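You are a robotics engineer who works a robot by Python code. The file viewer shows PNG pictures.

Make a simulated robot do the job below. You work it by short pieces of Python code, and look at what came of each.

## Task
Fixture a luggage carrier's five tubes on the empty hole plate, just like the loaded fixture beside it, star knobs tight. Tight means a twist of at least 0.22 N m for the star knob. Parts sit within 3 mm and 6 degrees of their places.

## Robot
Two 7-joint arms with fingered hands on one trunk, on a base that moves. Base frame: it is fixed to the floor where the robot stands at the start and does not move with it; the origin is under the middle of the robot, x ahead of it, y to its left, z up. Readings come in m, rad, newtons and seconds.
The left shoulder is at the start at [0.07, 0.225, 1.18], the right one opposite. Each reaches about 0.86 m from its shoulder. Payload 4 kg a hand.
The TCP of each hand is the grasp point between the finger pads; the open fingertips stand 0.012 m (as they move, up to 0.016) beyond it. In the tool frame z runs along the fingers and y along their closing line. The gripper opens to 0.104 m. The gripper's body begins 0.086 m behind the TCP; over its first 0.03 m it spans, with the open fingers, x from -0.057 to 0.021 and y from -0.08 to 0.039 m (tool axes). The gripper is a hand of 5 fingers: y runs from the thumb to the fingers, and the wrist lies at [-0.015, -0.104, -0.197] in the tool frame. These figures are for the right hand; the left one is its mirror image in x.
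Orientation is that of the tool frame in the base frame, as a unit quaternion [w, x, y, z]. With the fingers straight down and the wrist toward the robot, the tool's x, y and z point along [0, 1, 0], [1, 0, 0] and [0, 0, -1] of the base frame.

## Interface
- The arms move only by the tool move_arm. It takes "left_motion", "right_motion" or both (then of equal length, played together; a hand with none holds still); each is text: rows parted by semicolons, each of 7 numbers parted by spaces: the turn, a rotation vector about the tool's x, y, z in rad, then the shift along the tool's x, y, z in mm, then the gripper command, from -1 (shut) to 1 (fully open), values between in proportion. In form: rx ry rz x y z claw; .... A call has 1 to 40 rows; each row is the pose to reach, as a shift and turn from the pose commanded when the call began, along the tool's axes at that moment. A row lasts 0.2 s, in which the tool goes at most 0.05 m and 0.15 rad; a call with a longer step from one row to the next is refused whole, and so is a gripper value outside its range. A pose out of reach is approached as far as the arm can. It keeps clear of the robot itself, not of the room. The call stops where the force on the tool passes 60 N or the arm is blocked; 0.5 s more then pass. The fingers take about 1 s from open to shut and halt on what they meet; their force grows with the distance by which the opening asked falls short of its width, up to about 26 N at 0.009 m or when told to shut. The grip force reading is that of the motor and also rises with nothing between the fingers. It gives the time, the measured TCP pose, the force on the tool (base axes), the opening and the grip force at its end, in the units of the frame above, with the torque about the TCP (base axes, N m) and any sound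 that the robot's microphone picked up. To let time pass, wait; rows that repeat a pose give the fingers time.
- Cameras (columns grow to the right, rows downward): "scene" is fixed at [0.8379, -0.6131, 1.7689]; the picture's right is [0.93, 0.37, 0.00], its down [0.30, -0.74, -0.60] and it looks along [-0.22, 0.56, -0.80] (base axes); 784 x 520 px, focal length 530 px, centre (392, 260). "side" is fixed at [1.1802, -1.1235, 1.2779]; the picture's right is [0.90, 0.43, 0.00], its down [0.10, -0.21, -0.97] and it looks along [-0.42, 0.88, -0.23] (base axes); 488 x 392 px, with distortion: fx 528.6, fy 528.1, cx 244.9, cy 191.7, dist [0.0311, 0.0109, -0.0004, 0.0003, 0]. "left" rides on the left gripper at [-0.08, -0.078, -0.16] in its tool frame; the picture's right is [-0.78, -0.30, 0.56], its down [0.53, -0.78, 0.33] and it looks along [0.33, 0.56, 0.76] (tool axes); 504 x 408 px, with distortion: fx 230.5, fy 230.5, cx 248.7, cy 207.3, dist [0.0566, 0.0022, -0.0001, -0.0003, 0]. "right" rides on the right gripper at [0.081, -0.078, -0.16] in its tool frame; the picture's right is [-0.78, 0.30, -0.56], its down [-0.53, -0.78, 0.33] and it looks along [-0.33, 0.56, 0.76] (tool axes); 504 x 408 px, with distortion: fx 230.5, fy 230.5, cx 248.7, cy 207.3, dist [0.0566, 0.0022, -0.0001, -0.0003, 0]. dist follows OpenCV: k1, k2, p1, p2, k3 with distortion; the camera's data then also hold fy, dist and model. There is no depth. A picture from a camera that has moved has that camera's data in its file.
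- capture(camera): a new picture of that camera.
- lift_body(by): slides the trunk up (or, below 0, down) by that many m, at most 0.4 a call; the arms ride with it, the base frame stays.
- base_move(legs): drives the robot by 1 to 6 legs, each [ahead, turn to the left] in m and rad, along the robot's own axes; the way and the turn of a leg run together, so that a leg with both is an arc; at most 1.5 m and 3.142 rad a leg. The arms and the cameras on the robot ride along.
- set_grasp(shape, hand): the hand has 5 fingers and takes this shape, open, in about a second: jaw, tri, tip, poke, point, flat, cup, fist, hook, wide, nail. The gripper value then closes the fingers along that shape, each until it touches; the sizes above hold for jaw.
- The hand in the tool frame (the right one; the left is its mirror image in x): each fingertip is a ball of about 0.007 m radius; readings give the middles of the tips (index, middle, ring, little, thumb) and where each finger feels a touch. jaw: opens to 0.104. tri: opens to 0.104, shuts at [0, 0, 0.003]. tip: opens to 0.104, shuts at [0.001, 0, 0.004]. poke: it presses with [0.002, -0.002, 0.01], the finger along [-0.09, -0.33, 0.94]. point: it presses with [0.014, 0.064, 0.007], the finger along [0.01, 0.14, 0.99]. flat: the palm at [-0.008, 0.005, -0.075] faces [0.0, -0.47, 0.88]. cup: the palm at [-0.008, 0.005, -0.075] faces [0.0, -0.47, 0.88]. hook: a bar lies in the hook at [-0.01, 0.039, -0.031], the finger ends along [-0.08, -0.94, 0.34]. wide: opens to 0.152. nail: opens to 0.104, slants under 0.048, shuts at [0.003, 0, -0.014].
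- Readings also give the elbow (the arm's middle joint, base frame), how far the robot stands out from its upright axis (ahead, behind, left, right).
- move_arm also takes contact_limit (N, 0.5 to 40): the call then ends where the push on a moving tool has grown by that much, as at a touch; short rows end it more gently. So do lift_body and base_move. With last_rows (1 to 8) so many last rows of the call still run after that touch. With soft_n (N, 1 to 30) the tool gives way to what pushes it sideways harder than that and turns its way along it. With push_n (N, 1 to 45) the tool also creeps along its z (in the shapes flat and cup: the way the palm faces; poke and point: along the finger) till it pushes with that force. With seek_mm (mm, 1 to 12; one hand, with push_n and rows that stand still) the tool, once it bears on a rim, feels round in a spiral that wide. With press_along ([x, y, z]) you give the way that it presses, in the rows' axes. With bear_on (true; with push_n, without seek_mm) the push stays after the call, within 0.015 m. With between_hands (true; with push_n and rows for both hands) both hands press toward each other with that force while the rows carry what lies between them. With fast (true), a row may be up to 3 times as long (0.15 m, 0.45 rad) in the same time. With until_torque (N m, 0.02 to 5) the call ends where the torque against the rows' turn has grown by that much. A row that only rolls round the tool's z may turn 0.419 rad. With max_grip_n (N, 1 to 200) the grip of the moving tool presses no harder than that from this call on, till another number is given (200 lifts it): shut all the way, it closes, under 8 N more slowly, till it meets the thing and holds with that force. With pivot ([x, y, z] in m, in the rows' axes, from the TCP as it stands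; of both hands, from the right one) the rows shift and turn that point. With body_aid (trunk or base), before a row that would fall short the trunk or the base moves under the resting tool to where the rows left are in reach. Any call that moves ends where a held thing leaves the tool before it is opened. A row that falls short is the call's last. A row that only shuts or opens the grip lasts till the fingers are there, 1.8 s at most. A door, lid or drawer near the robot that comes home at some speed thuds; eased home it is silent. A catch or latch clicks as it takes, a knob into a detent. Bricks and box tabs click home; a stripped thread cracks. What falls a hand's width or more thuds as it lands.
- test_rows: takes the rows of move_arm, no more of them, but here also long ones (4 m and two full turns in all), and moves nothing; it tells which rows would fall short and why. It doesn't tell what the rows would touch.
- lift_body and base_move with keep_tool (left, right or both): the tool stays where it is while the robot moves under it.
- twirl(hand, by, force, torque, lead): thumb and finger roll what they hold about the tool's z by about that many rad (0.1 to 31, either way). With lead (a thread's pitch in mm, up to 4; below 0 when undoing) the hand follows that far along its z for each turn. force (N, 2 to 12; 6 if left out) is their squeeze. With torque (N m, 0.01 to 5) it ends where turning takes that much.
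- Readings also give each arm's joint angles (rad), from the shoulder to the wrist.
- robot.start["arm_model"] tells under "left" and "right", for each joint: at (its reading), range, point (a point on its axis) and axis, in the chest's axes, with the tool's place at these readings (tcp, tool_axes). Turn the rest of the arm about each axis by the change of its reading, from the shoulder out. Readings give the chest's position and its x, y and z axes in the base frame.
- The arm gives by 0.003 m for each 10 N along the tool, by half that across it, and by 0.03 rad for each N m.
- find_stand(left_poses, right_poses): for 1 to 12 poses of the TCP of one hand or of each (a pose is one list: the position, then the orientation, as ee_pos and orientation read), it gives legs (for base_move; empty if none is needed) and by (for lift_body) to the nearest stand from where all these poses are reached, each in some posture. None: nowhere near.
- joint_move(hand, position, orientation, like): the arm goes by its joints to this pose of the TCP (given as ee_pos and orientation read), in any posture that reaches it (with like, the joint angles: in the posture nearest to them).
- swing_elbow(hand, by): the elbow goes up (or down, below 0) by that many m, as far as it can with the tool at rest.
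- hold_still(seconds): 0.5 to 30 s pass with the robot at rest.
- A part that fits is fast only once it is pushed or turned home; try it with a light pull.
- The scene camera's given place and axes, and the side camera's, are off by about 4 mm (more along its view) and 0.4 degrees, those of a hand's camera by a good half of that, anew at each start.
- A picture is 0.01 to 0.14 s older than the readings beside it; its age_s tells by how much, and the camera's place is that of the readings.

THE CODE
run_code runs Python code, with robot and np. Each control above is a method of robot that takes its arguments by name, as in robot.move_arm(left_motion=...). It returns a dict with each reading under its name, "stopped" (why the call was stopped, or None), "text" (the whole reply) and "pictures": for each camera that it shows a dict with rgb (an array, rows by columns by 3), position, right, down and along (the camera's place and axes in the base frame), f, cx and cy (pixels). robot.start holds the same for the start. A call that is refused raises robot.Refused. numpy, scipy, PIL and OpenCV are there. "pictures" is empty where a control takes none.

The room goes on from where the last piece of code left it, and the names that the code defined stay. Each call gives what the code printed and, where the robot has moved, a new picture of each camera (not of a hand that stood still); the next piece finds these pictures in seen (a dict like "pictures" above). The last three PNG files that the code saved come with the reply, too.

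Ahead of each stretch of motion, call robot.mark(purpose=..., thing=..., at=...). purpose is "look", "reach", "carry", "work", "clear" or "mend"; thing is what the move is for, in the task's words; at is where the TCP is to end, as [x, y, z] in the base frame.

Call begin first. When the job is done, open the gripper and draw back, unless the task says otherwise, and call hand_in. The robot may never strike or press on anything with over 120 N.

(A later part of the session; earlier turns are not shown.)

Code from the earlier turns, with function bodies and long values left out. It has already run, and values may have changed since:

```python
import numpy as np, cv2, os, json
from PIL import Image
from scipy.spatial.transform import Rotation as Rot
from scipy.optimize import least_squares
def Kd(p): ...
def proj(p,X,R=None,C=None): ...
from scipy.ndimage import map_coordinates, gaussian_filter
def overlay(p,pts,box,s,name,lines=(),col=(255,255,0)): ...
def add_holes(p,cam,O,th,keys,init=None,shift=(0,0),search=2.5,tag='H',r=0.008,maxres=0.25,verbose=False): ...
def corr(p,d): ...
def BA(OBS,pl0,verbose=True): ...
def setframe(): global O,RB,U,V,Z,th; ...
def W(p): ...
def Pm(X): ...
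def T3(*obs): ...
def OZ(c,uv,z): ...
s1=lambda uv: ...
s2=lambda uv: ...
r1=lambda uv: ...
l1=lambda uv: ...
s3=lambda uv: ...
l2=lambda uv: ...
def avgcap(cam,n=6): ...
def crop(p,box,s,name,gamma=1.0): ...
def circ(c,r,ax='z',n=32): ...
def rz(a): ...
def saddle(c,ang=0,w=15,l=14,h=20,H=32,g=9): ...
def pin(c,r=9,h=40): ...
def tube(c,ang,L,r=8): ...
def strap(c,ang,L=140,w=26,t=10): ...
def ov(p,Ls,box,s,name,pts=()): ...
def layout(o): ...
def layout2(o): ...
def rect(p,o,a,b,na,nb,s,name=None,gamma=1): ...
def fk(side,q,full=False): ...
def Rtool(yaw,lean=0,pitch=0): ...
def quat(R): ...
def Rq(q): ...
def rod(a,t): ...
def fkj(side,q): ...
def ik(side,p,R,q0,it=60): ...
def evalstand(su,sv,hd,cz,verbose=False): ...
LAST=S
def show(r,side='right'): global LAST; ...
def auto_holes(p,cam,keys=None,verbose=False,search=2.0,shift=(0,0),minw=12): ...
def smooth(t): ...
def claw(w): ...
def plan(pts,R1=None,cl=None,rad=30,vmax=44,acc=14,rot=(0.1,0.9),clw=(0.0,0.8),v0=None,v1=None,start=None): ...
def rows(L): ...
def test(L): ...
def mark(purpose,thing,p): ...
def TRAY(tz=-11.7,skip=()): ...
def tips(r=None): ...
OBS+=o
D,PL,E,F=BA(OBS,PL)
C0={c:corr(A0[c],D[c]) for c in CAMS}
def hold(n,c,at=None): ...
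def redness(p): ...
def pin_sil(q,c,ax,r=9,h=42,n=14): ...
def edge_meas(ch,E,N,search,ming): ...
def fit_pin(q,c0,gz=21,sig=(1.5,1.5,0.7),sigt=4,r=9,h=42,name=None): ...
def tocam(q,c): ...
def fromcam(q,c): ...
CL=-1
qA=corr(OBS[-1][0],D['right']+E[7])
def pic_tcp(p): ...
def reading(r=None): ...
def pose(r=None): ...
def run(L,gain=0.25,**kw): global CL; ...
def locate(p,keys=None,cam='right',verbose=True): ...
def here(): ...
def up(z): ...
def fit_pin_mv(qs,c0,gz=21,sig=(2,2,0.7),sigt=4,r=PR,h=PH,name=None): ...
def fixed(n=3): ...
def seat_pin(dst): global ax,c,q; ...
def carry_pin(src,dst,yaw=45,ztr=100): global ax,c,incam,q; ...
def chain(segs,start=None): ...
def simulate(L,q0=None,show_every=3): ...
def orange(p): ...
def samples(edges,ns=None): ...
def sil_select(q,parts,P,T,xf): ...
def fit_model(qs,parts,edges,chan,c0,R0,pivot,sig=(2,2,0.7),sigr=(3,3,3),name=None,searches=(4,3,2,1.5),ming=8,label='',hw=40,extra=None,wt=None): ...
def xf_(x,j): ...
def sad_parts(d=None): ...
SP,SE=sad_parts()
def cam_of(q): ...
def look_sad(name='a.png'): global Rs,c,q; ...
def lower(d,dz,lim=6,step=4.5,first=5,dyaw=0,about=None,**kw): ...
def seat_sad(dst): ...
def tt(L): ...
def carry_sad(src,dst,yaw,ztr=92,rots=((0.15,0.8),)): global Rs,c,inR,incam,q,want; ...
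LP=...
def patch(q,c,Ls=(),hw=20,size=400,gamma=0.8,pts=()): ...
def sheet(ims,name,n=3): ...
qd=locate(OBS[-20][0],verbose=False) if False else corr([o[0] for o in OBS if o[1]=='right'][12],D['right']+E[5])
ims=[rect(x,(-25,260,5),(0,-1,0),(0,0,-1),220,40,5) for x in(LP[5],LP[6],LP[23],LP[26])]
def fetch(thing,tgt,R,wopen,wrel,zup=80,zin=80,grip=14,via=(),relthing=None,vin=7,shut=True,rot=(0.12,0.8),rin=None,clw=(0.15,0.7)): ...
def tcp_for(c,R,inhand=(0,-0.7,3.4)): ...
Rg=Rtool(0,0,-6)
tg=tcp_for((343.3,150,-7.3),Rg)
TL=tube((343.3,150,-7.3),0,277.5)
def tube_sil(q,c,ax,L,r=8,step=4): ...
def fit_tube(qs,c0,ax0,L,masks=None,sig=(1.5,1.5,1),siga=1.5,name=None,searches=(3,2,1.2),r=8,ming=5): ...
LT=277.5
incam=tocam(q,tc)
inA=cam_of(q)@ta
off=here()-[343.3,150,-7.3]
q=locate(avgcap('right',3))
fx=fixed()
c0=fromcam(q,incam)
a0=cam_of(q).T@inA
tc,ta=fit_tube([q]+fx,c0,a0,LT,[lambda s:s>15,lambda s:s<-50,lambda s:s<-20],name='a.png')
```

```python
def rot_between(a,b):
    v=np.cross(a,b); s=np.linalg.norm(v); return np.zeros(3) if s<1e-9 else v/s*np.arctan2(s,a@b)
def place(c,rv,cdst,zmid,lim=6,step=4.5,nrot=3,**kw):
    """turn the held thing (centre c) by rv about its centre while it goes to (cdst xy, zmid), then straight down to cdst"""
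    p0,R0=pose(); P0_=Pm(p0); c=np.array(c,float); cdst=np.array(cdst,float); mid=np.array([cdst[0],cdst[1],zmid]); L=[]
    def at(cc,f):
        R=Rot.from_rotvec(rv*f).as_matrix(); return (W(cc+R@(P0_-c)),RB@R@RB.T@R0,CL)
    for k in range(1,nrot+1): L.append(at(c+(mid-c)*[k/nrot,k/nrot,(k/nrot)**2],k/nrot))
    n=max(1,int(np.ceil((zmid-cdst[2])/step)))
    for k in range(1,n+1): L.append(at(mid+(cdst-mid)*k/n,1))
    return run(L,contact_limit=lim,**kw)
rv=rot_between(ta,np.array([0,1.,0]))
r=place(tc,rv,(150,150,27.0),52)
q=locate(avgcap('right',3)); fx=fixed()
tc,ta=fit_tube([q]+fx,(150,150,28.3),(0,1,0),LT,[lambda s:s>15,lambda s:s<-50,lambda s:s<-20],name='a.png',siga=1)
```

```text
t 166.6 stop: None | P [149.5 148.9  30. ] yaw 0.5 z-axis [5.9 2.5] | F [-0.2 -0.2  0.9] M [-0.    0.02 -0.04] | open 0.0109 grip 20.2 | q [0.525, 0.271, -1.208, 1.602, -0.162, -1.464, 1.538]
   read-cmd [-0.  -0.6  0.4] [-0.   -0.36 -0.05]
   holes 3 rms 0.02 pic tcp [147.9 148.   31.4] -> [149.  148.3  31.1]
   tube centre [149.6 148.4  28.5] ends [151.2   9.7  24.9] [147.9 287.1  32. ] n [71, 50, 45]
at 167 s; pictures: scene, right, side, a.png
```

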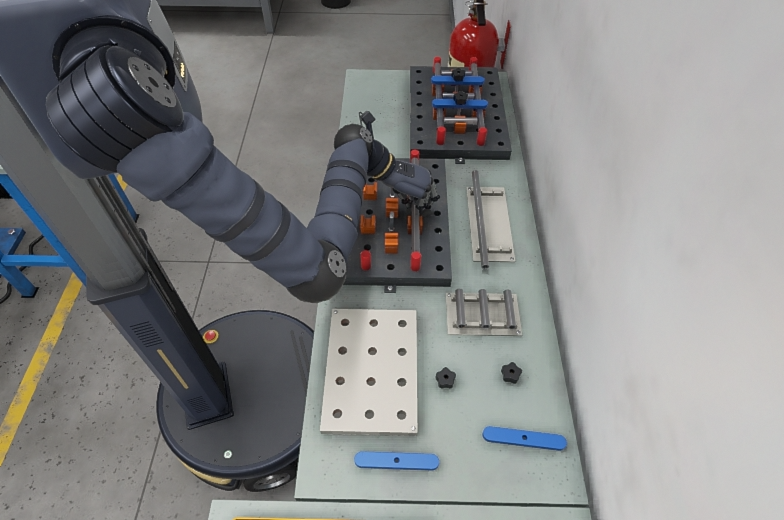

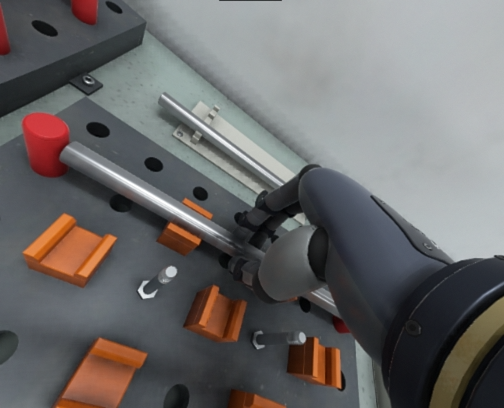

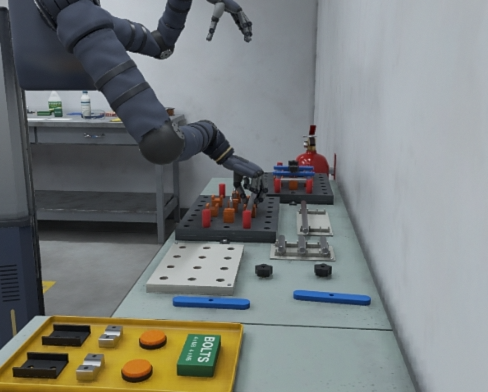

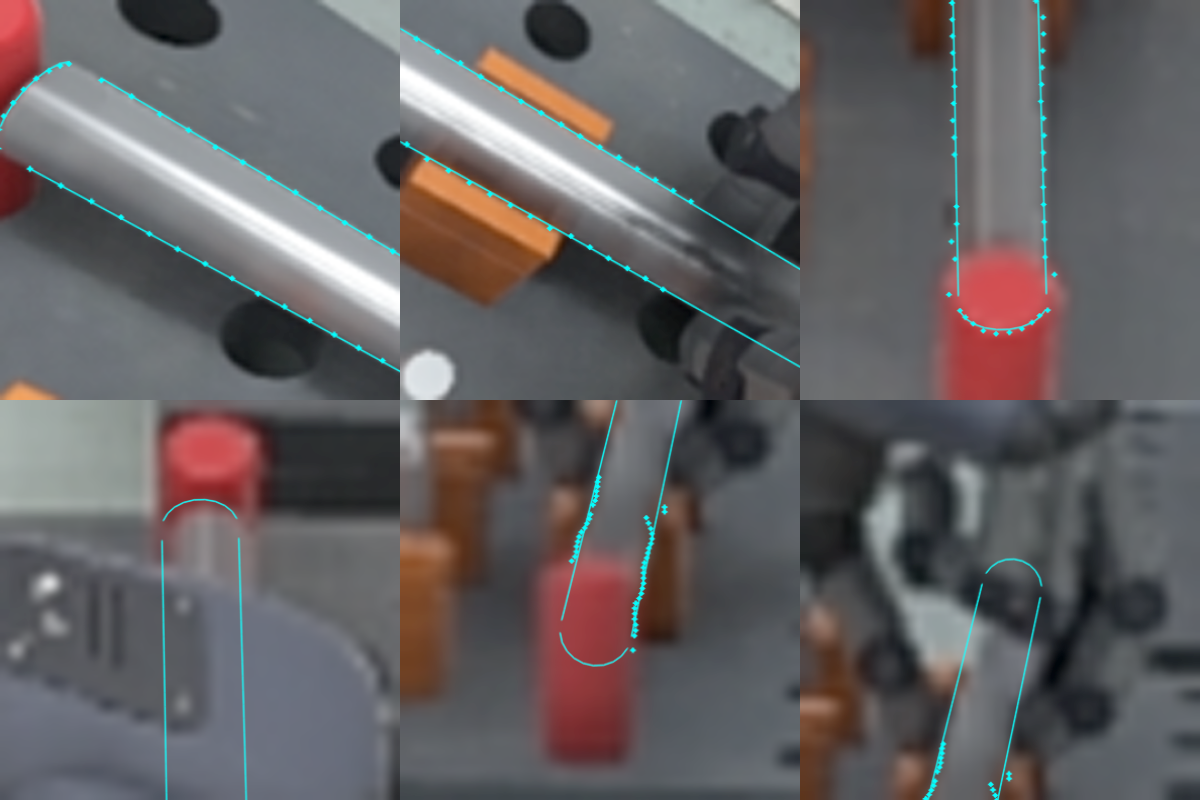

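```python
Rg=Rtool(0,0,-20); tg=tcp_for((295.2,150,-7.3),Rg); print(tg)
fetch('long tube in the rack',tg,Rg,30,27,relthing='long tube',zup=80,zin=62,grip=20,rin=40)
q=locate(avgcap('right',3)); fx=fixed()
tc,ta=fit_tube([q],(295,150,-7.3),(0,1,0),LT,[lambda s:s>15],sig=(3,3,0.1),siga=0.1)
incam=tocam(q,tc); inA=cam_of(q)@ta; off=here()-[295,150,-7.3]; print(off)
sheet([patch(q,(295,270,-7),tube((295,150,-7.3),0,LT),50),patch(fx[0],(150,280,28),tube((150,150,28),0,LT),20),patch(fx[0],(150,20,28),tube((150,150,28),0,LT),20)],'b.png')
assert all(t is not None for t in(LAST['right_touch'][k] for k in(0,1,4)))
mark('carry','long tube into its saddles',np.array([50,150,28])+off)
run(plan([up(95),np.array([50,150,0])+off*[1,1,0]+[0,0,95],np.array([50,150,60])+off],rad=[55,20],v0=6,v1=8))
q=locate(avgcap('right',3)); fx=fixed(); c0=fromcam(q,incam); a0=cam_of(q).T@inA; print('predicted',c0,a0)
tc,ta=fit_tube([q]+fx,c0,a0,LT,[lambda s:s>15,lambda s:s<-50,lambda s:s<-20],name='a.png')
```

```text
[294.6949 150.      -3.8656]
t 168.1 stop: None | P [150.3 149.9  29.5] yaw 0.5 z-axis [5.9 2.5] | F [-0.3 -1.2  0.1] M [-0.04  0.01  0.02] | open 0.027 grip 0.1 | q [0.525, 0.271, -1.21, 1.599, -0.162, -1.461, 1.538]
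   read-cmd [ 0.8  0.5 -0.2] [-0.   -0.27 -0.04]
t 172.5 stop: None | P [295.  150.6  -3.7] yaw 0.0 z-axis [19.8  0.4] | F [ 0.5  0.5 -0.3] M [ 0.03 -0.01  0.03] | open 0.0098 grip 20.3 | q [0.672, 0.15, -1.232, 1.03, -0.358, -1.096, 1.667]
   read-cmd [0.3 0.6 0.1] [-0.18  0.41 -0.04]
   touch [[0.0082, 0.0063, 0.0047], [-0.0077, 0.0055, 0.0027], None, None, [0.0003, -0.0098, 0.0037]] [[0.0077, 0.0099, 0.0046], [-0.0079, 0.0104, 0.0028], [-0.0254, -0.0071, -0.0634], [-0.036, -0.0077, -0.0679], [-0.0001, -0.0144, 0.0028]]
few holes 0
   tube centre [296.4 148.9  -7.3] ends [295.8  10.2  -7.3] [297.1 287.7  -7.3] n [70]
[-0.2651  0.0962  3.4545]
t 175.9 stop: None | P [ 49.3 150.4  62.9] yaw 0.1 z-axis [19.7  0.2] | F [-0.4  0.6 -1.9] M [-0.02 -0.   -0.02] | open 0.0097 grip 20.1 | q [0.417, 0.194, -1.447, 1.772, -0.557, -1.798, 1.655]
   read-cmd [-0.4  0.3 -0.6] [-0.13  0.19 -0.07]
   holes 10 rms 0.05 pic tcp [ 47.7 149.1  62.8] -> [ 49.2 149.7  62.9]
predicted [ 51.0577 150.5038  58.3987] [ 0.0054  1.     -0.0018]
   tube centre [ 50.3 149.6  59.1] ends [50.3 10.9 59.4] [ 50.2 288.4  58.8] n [61, 52, 51]
at 176 s; pictures: scene, right, side, b.png, a.png
```

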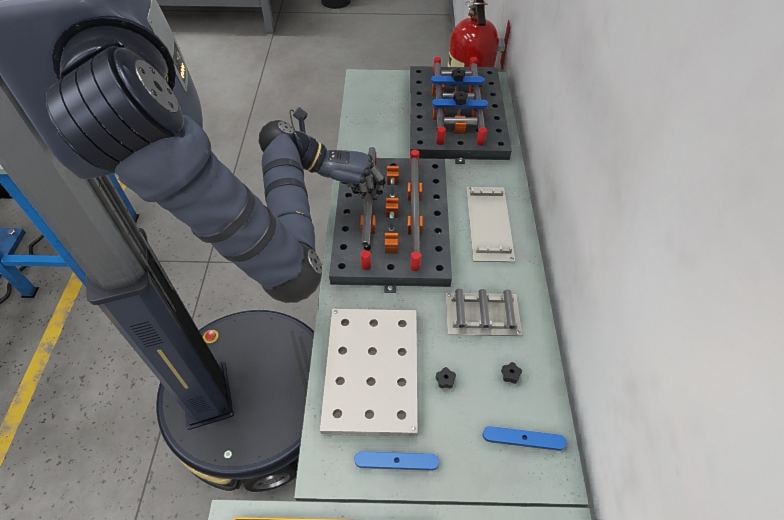

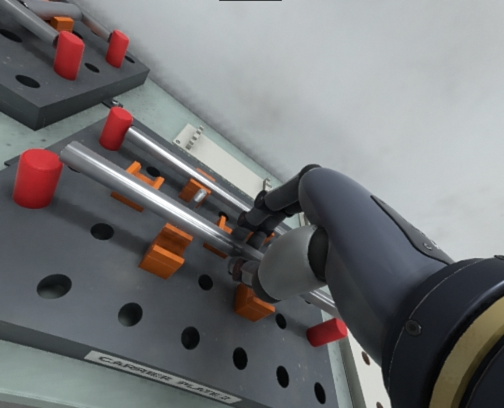

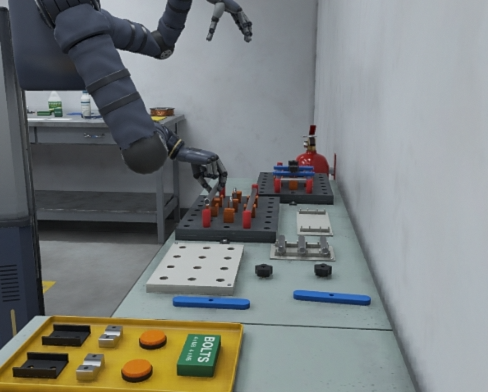

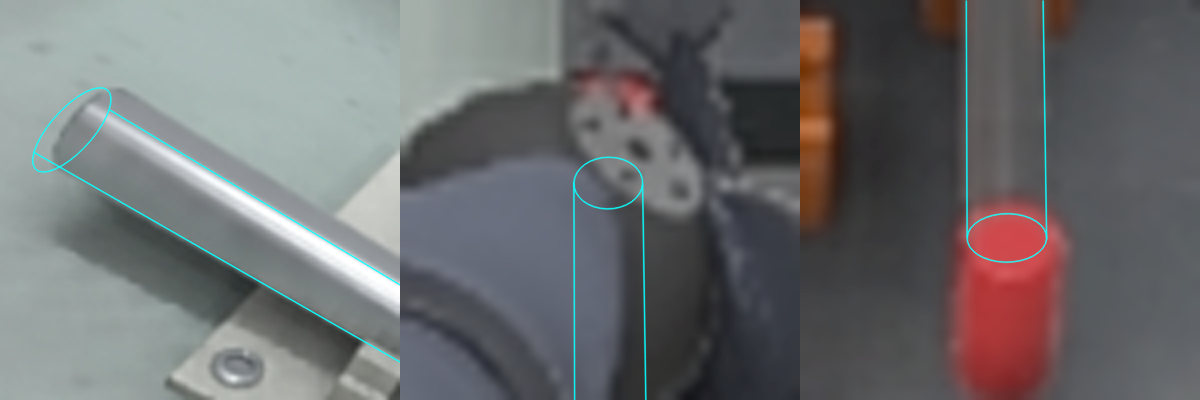

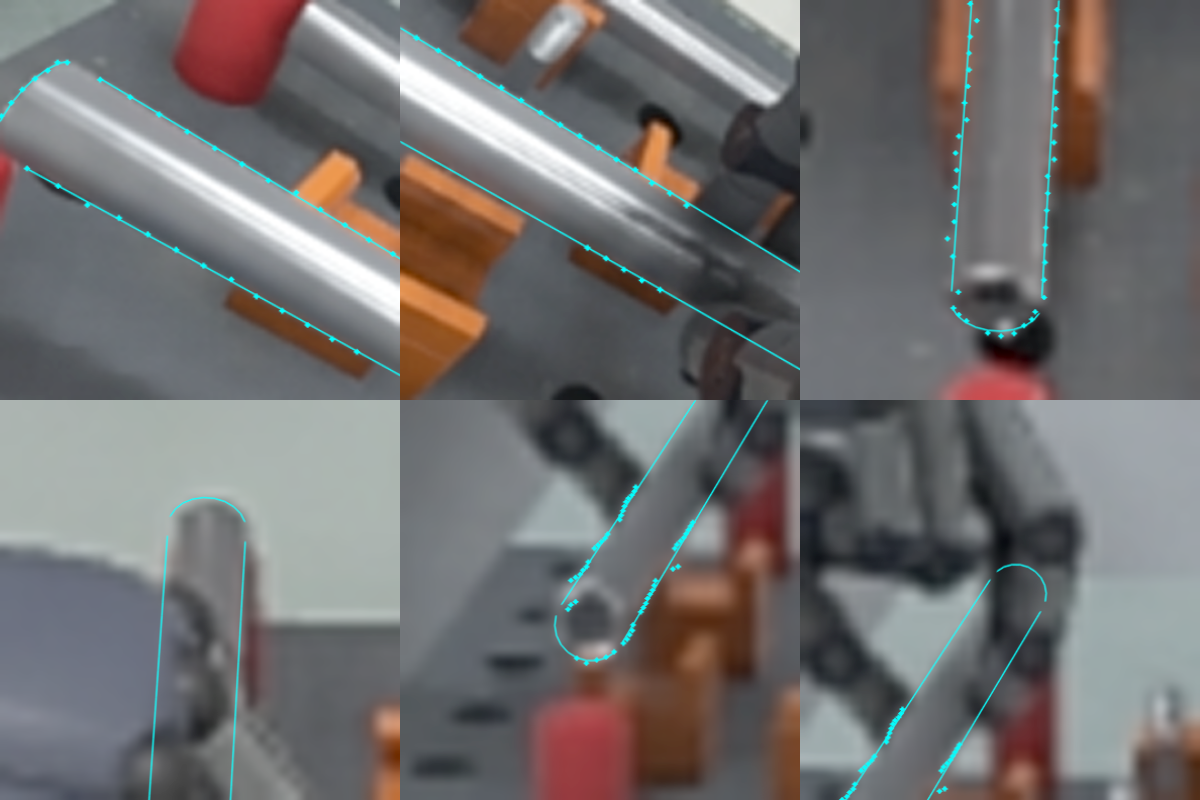

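```python
r=place(tc,np.zeros(3),(50,150.1,27.0),54,nrot=1)
q=locate(avgcap('right',3)); fx=fixed()
TL=tube((50,150,28),0,LT)+tube((150,150,28),0,LT)
sheet([patch(q,(50,280,28),TL,40),patch(q,(150,280,28),TL,25),patch(fx[0],(100,280,28),TL,33)],'a.png')
TS=sum([tube((u,-91,-7.5),0,80) for u in(238,285,334.3)],[])
sheet([patch(x,(285,-91,-10),L_,hw,600) for L_ in([],TS) for x,hw in((qd,43),(C0['right'],37))],'b.png',2)
sheet([patch(x,(285,-91,-10),L_,hw,600) for L_ in([],TS) for x,hw in((C0['left'],50),(fx[1],37))],'c.png',2)
```

```text
t 177.6 stop: None | P [ 49.  149.4  32.9] yaw -0.1 z-axis [19.8  0.1] | F [-0.6  0.1  0.8] M [-0.01 -0.03  0.  ] | open 0.0091 grip 20.0 | q [0.401, 0.187, -1.468, 1.676, -0.564, -1.731, 1.721]
   read-cmd [-0.3 -1.3  1.7] [-0.16  0.02  0.09]
   holes 9 rms 0.06 pic tcp [ 47.  149.4  33. ] -> [ 48.7 150.   32.1]
at 178 s; pictures: scene, right, side, a.png, b.png, c.png
```

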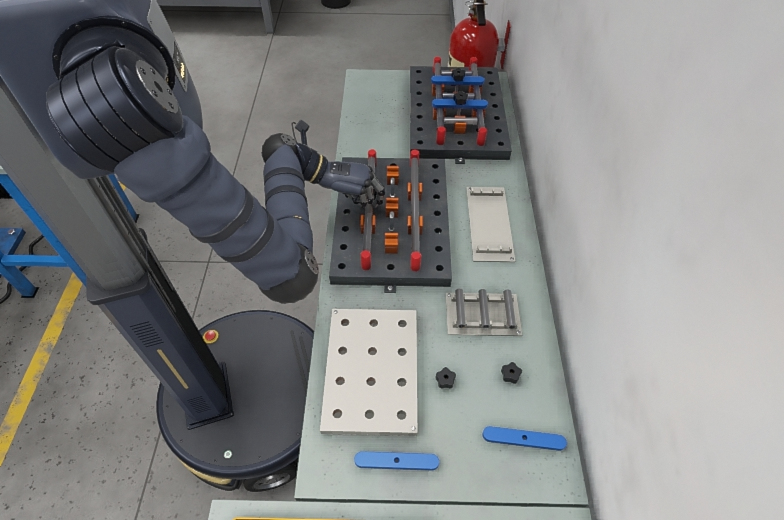

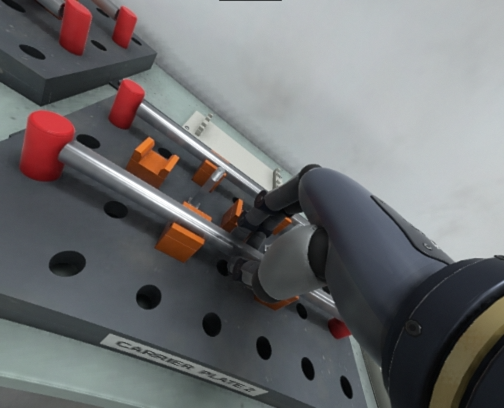

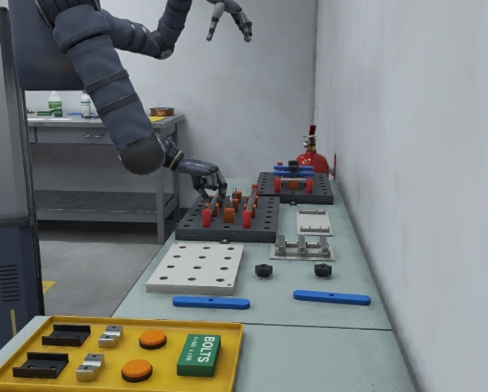

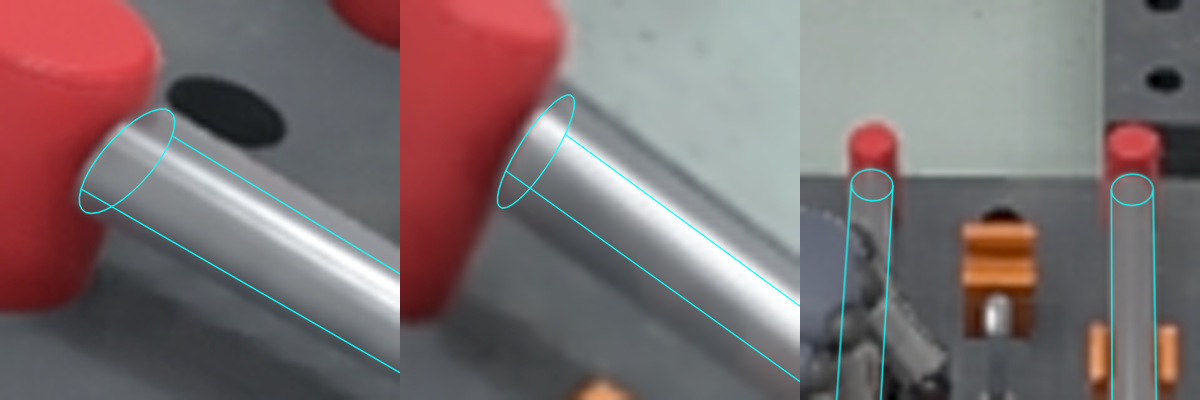

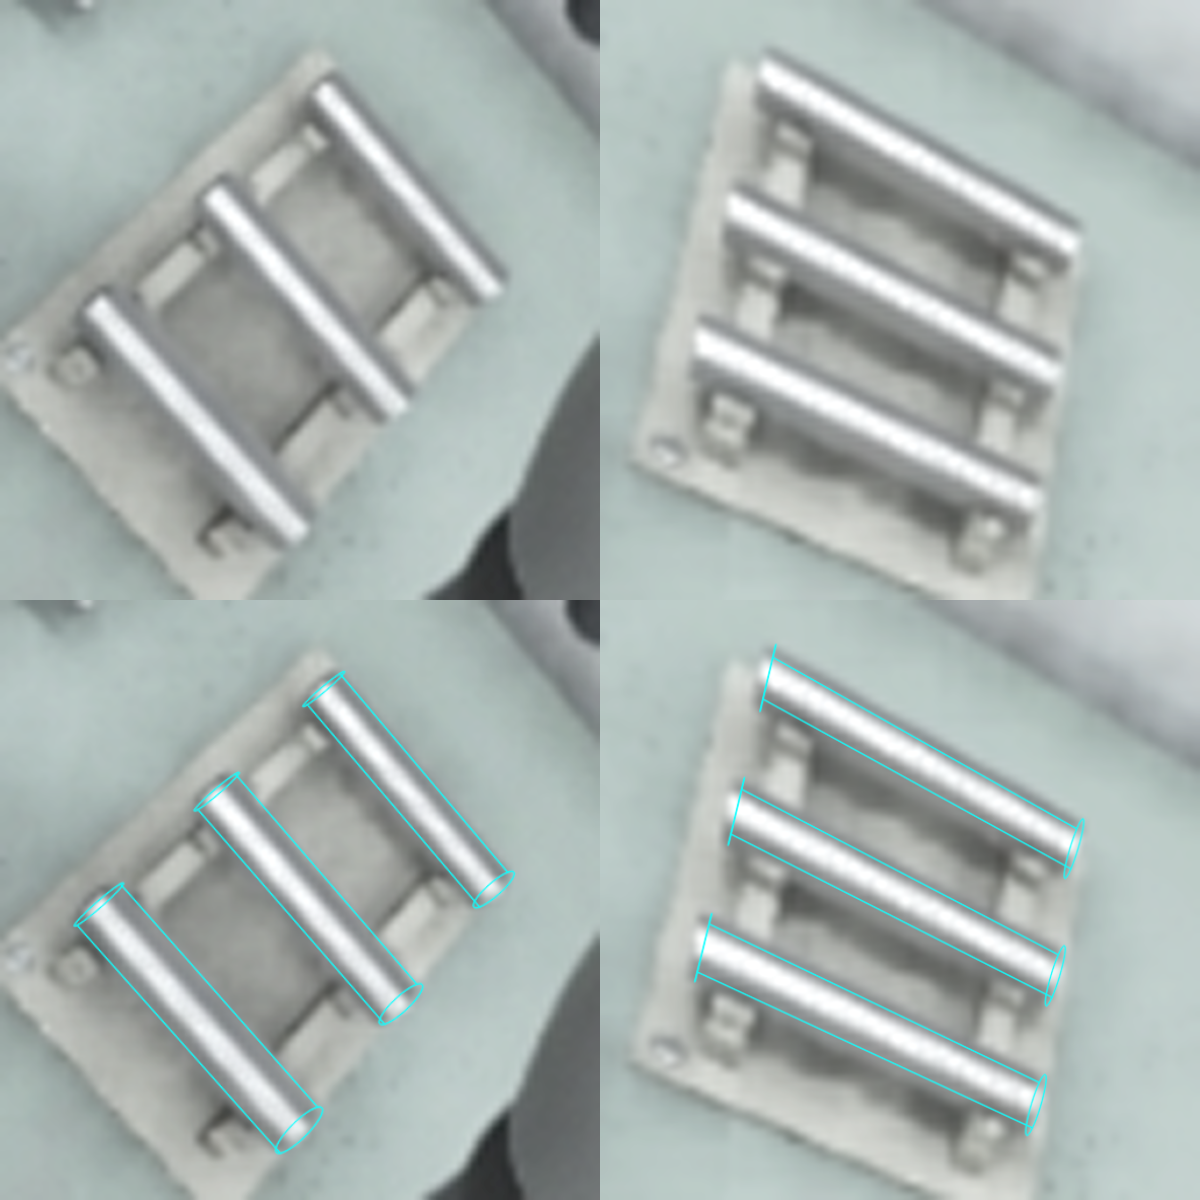

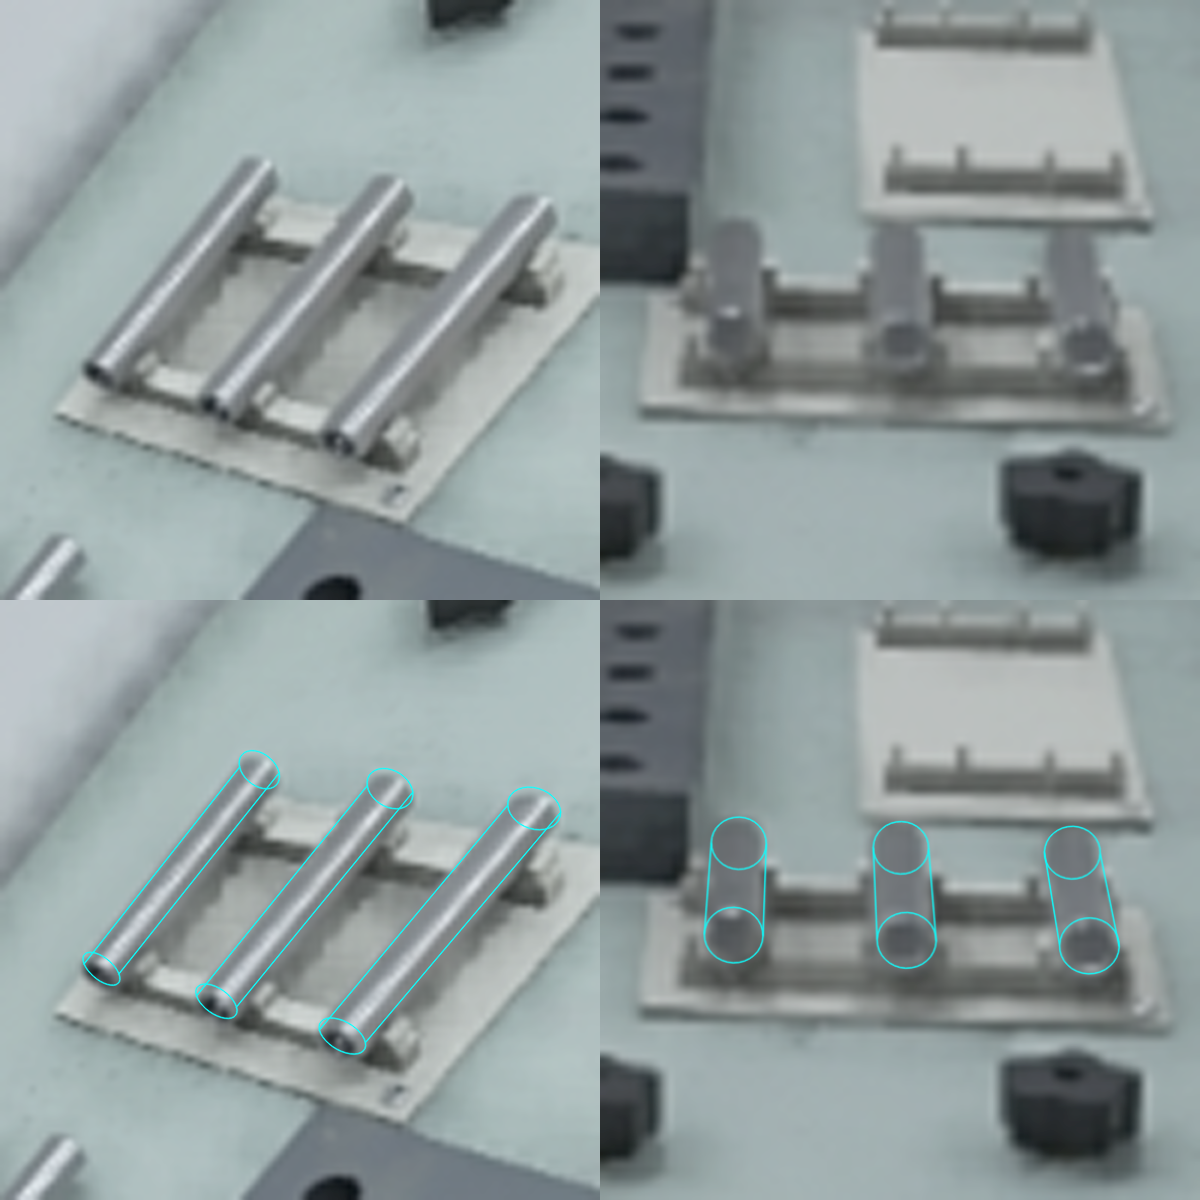

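```python
def gridim(q,u0,v0,nu,nv,z,s=6):
    im=rect(q,(u0,v0+nv,z),(1,0,0),(0,-1,0),nu,nv,s,gamma=1.3).copy()
    for k in range(0,nu+1,10): cv2.line(im,(k*s,0),(k*s,8),(255,0,0),1); 
    for k in range(0,nv+1,10): cv2.line(im,(0,k*s),(nu*s,k*s),(255,255,0),1); cv2.putText(im,str(v0+nv-k),(2,k*s-2),0,.4,(255,0,0))
    return im
sheet([gridim(x,215,-140,100,100,-15.5) for x in(C0['scene'],qd,C0['right'],C0['left'])],'a.png',2)
Image.fromarray(rect(fx[1],(215,-65,10),(1,0,0),(0,0,-1),140,45,8)).save('b.png')
for Ls in(79,80,81):
    print(Ls)
    for u in(238,285,334.3): fit_tube([qd,C0['right'],C0['left'],C0['scene']],(u,-91,-7.5),(0,1,0),Ls,sig=(2,2,1),siga=0.5,searches=(1.5,1))
```

```text
79
   tube centre [237.5 -89.8  -7.7] ends [ 237.5 -129.3   -7.9] [237.5 -50.3  -7.6] n [36, 45, 52, 52]
   tube centre [283.8 -89.8  -7.8] ends [ 283.7 -129.3   -7.7] [284.  -50.3  -7.9] n [42, 44, 56, 54]
   tube centre [333.5 -89.7  -7.9] ends [ 333.4 -129.2   -7.9] [333.7 -50.2  -8. ] n [43, 54, 55, 48]
80
   tube centre [237.6 -89.8  -7.9] ends [ 237.7 -129.8   -8. ] [237.6 -49.8  -7.8] n [38, 46, 55, 53]
   tube centre [283.8 -89.7  -7.9] ends [ 283.8 -129.7   -7.9] [283.8 -49.7  -7.9] n [46, 47, 57, 55]
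   tube centre [333.7 -89.7  -8.2] ends [ 333.6 -129.7   -8.1] [333.8 -49.7  -8.2] n [48, 54, 57, 52]
81
   tube centre [237.9 -89.8  -8.4] ends [ 237.9 -130.3   -8.4] [237.8 -49.3  -8.4] n [36, 44, 52, 51]
   tube centre [284.1 -89.8  -8.5] ends [ 284.3 -130.3   -8.6] [284.  -49.3  -8.3] n [41, 44, 57, 53]
   tube centre [333.9 -89.8  -8.3] ends [ 334.  -130.3   -8.4] [333.8 -49.3  -8.3] n [47, 48, 55, 54]
at 178 s; pictures: a.png, b.png
```

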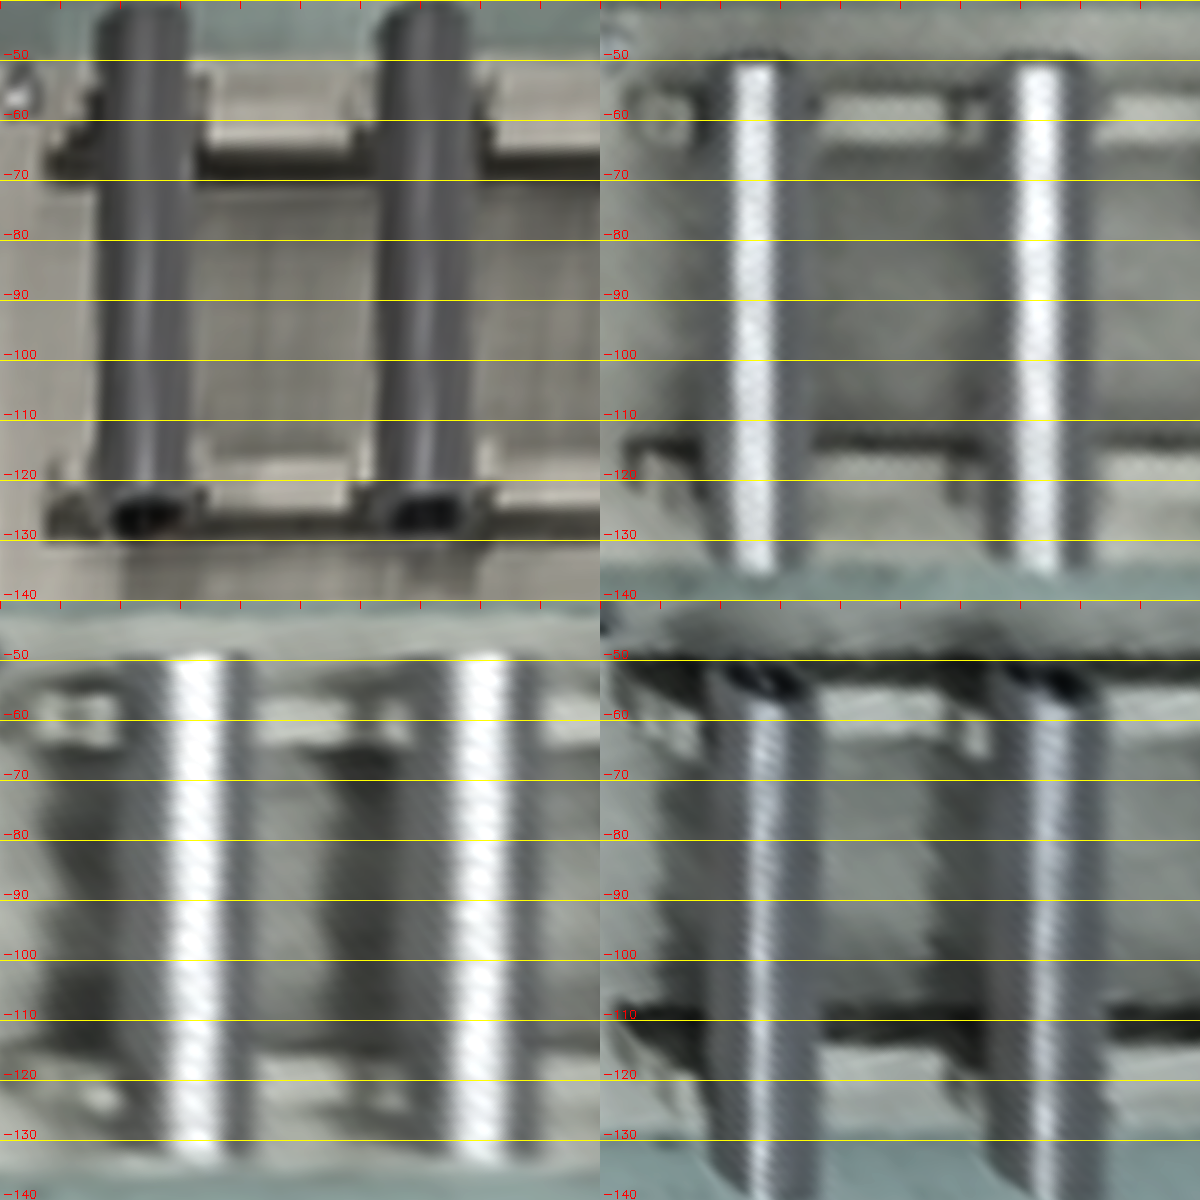

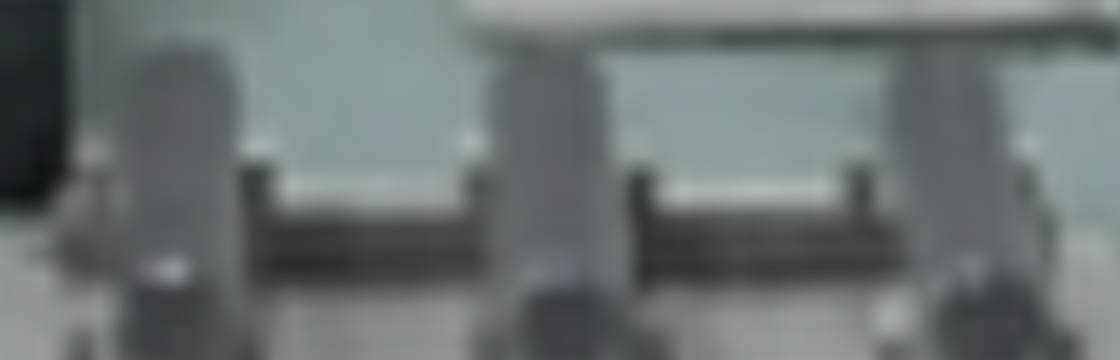

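```python
mark('clear','long tube',(75,130,95))
run(hold(1,claw(25)),gain=0)
run(plan([up(75),(75,130,95)],Rtool(0,0,-8),rad=18,rot=(0.4,1.0),v0=9))
mark('reach','short tube in the rack',(333.7,-111,-3))
r=show(robot.set_grasp(shape='tip',hand='right')); CL=1.0; print(r['right_fingertips'])
fx=fixed(); q=locate(avgcap('right',3))
TL=tube((50,150,28),0,LT)+tube((150,150,28),0,LT)
sheet([patch(q,(50,280,28),TL,40),patch(q,(150,280,28),TL,25),patch(fx[0],(100,280,28),TL,33)],'a.png')
```

```text
t 179.1 stop: None | P [ 50.7 151.   31. ] yaw 0.2 z-axis [19.7  0.4] | F [-0.5 -0.2  0.2] M [-0.01 -0.03  0.  ] | open 0.0257 grip 0.2 | q [0.4, 0.187, -1.468, 1.674, -0.564, -1.728, 1.723]
   read-cmd [ 1.4  0.7 -0.7] [-0.    0.25 -0.15]
t 180.7 stop: None | P [ 75.9 131.   94.6] yaw 0.3 z-axis [8.1 0. ] | F [-0.2 -0.2  0. ] M [-0.01 -0.01  0.03] | open 0.0258 grip 0.0 | q [0.468, 0.278, -1.262, 1.93, -0.265, -1.806, 1.503]
   read-cmd [ 0.9  1.  -0.4] [-0.08  0.04 -0.27]
t 181.6 stop: None | P [ 75.7 131.1  94.4] yaw 0.2 z-axis [8.2 0. ] | F [-0.8 -0.2 -0.4] M [ 0.01 -0.01 -0.01] | open 0.0931 grip 0.1 | q [0.468, 0.278, -1.264, 1.93, -0.269, -1.808, 1.504]
[[0.0012, 0.0574, 0.003], [-0.009, -0.0033, -0.0444], [-0.025, -0.0078, -0.0545], [-0.0362, -0.0082, -0.0616], [0.0003, -0.0591, 0.0021]]
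   holes 14 rms 0.09 pic tcp [ 73.6 128.5  94.3] -> [ 74.6 129.8  94.6]
at 186 s; pictures: scene, right, side, a.png
```

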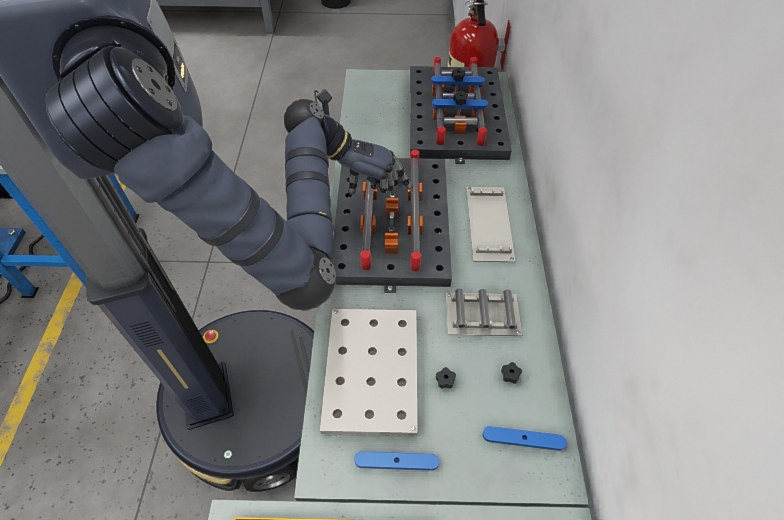

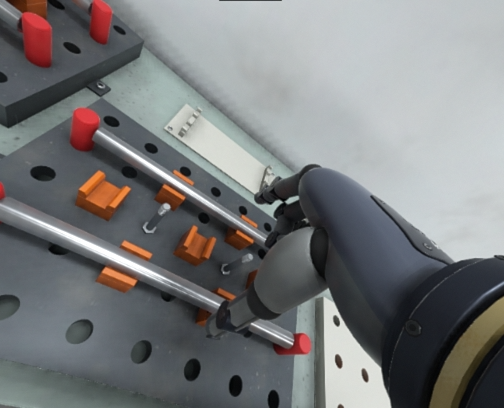

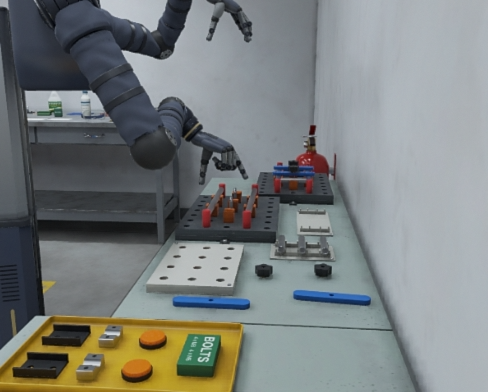

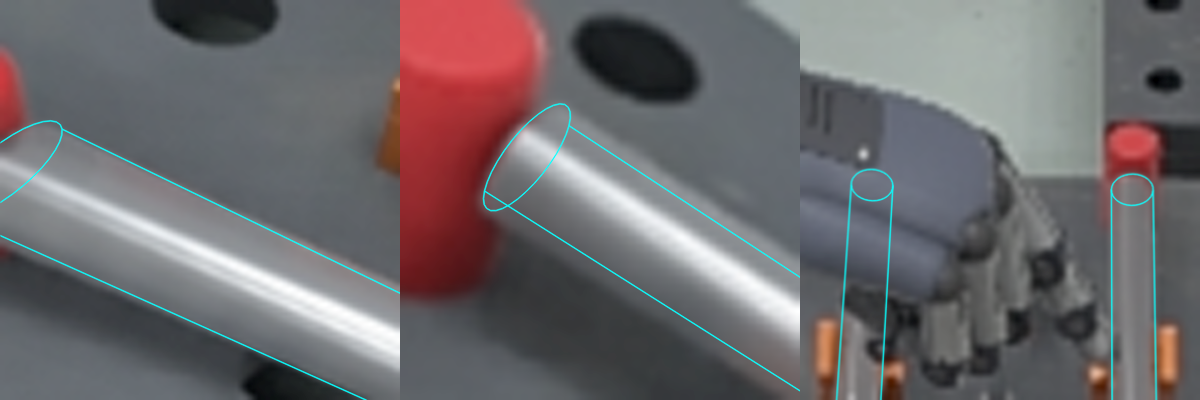

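```python
LS=80.
tg=np.array([334.0,-111.0,-3.3])
L=plan([(tg[0],tg[1],75),tg],Rtool(0),claw(28),rad=50,v1=7,clw=(0.0,0.65),rot=(0.05,0.7)); print(tt(L))
L+=hold(1,L[-1][2],L[-1])+hold(3,-1,L[-1])
r=run(L,max_grip_n=18,gain=0.15); print(r['right_touch'],r['right_fingertips'])
def grip_short(src):
    global incam,inA,off,q,tc,ta
    q=corr(avgcap('right',3),D['right'])
    tc,ta=fit_tube([q],src,(0,1,0),LS,[lambda s:s>-8],sig=(3,3,0.1),siga=0.3,name='b.png')
    incam=tocam(q,tc); inA=cam_of(q)@ta; off=here()-src; print('   off',off,'pic tcp - tube',(pic_tcp(q)-tc).round(1))
grip_short(np.array([333.7,-89.8,-8]))
```

```text
every row is in reach
t 193.6 stop: None | P [ 334.3 -111.2   -4.6] yaw 0.2 z-axis [-0.1 -0.1] | F [-0.8  1.4 -0.3] M [ 0.    0.01 -0.04] | open 0.0091 grip 8.6 | q [0.564, 0.738, -0.956, 1.311, 0.337, -0.862, 1.094]
   read-cmd [ 0.3 -0.2 -1.3] [ 0.09 -0.07 -0.21]
[[0.0012, 0.0052, 0.0041], None, None, None, [-0.0001, -0.0115, 0.0025]] [[0.0008, 0.0099, 0.004], [-0.0096, -0.0035, -0.0548], [-0.0244, -0.0071, -0.0634], [-0.0358, -0.0076, -0.0689], [0.0002, -0.0167, 0.0028]]
   tube centre [332.7 -90.7  -8. ] ends [ 332.8 -130.7   -8. ] [332.6 -50.7  -8. ] n [33]
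   off [  0.344  -21.2246   4.5003] pic tcp - tube [  0.6 -22.7   5.6]
at 194 s; pictures: scene, right, side, b.png
```

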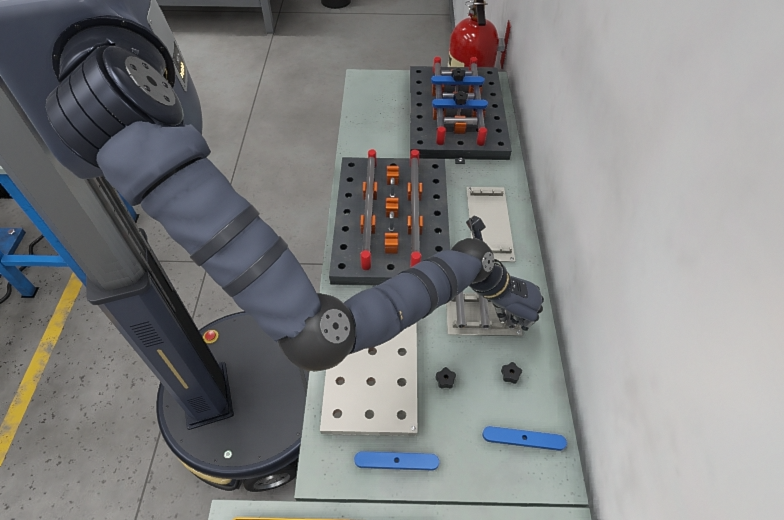

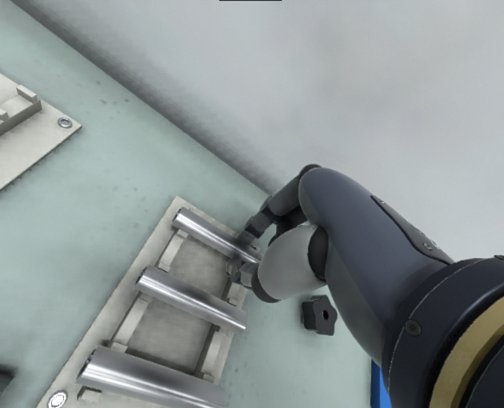

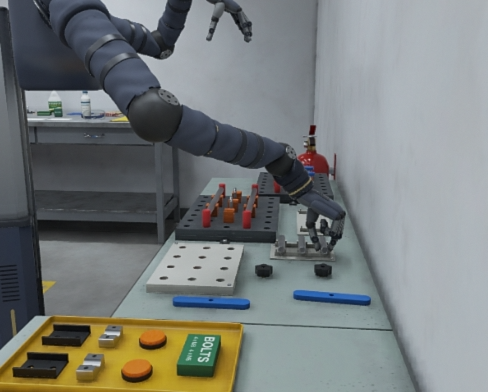

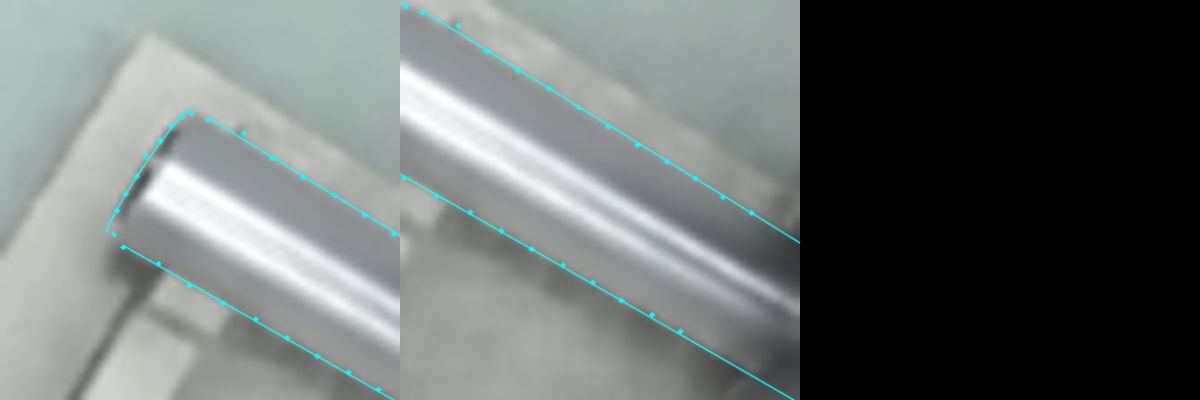

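```python
mark('carry','short tube into its saddle',(121,250,31.5))
r=run(plan([up(35)],v0=5,vmax=20)); print(r['right_touch'],r['right_fingertips'])
q=corr(avgcap('right',3),D['right']); fx=fixed(); c0=fromcam(q,incam); a0=cam_of(q).T@inA; print('predicted',c0,a0)
tc,ta=fit_tube([q]+fx,c0,a0,LS,[lambda s:s>-8,lambda s:s<-100,lambda s:s<-100],name='a.png',siga=4,searches=(5,3,2,1.2))
crop(fx[1],(295,195,355,255),12,'b.png',0.7)
```

```text
t 195.0 stop: None | P [ 334.3 -111.3   35.8] yaw 0.2 z-axis [-0.1 -0.1] | F [ 0.2  0.2 -0.6] M [-0.02  0.02 -0.04] | open 0.0088 grip 8.3 | q [0.579, 0.798, -0.93, 1.433, 0.384, -0.953, 1.077]
   read-cmd [ 0.2 -0.2  0.8] [ 0.08 -0.06 -0.18]
[[0.0006, 0.0062, 0.0039], None, None, None, [0.0, -0.0101, 0.0036]] [[0.0008, 0.0099, 0.004], [-0.0087, -0.0017, -0.0591], [-0.0251, -0.0046, -0.0653], [-0.0366, -0.0059, -0.0704], [0.0002, -0.0167, 0.0028]]
predicted [331.3468 -90.481   29.4033] [-0.0032  1.      0.001 ]
   tube centre [334.4 -91.4  22.4] ends [ 336.5 -131.4   22. ] [332.3 -51.5  22.8] n [32, 0, 0]
at 195 s; pictures: scene, right, side, a.png, b.png
```

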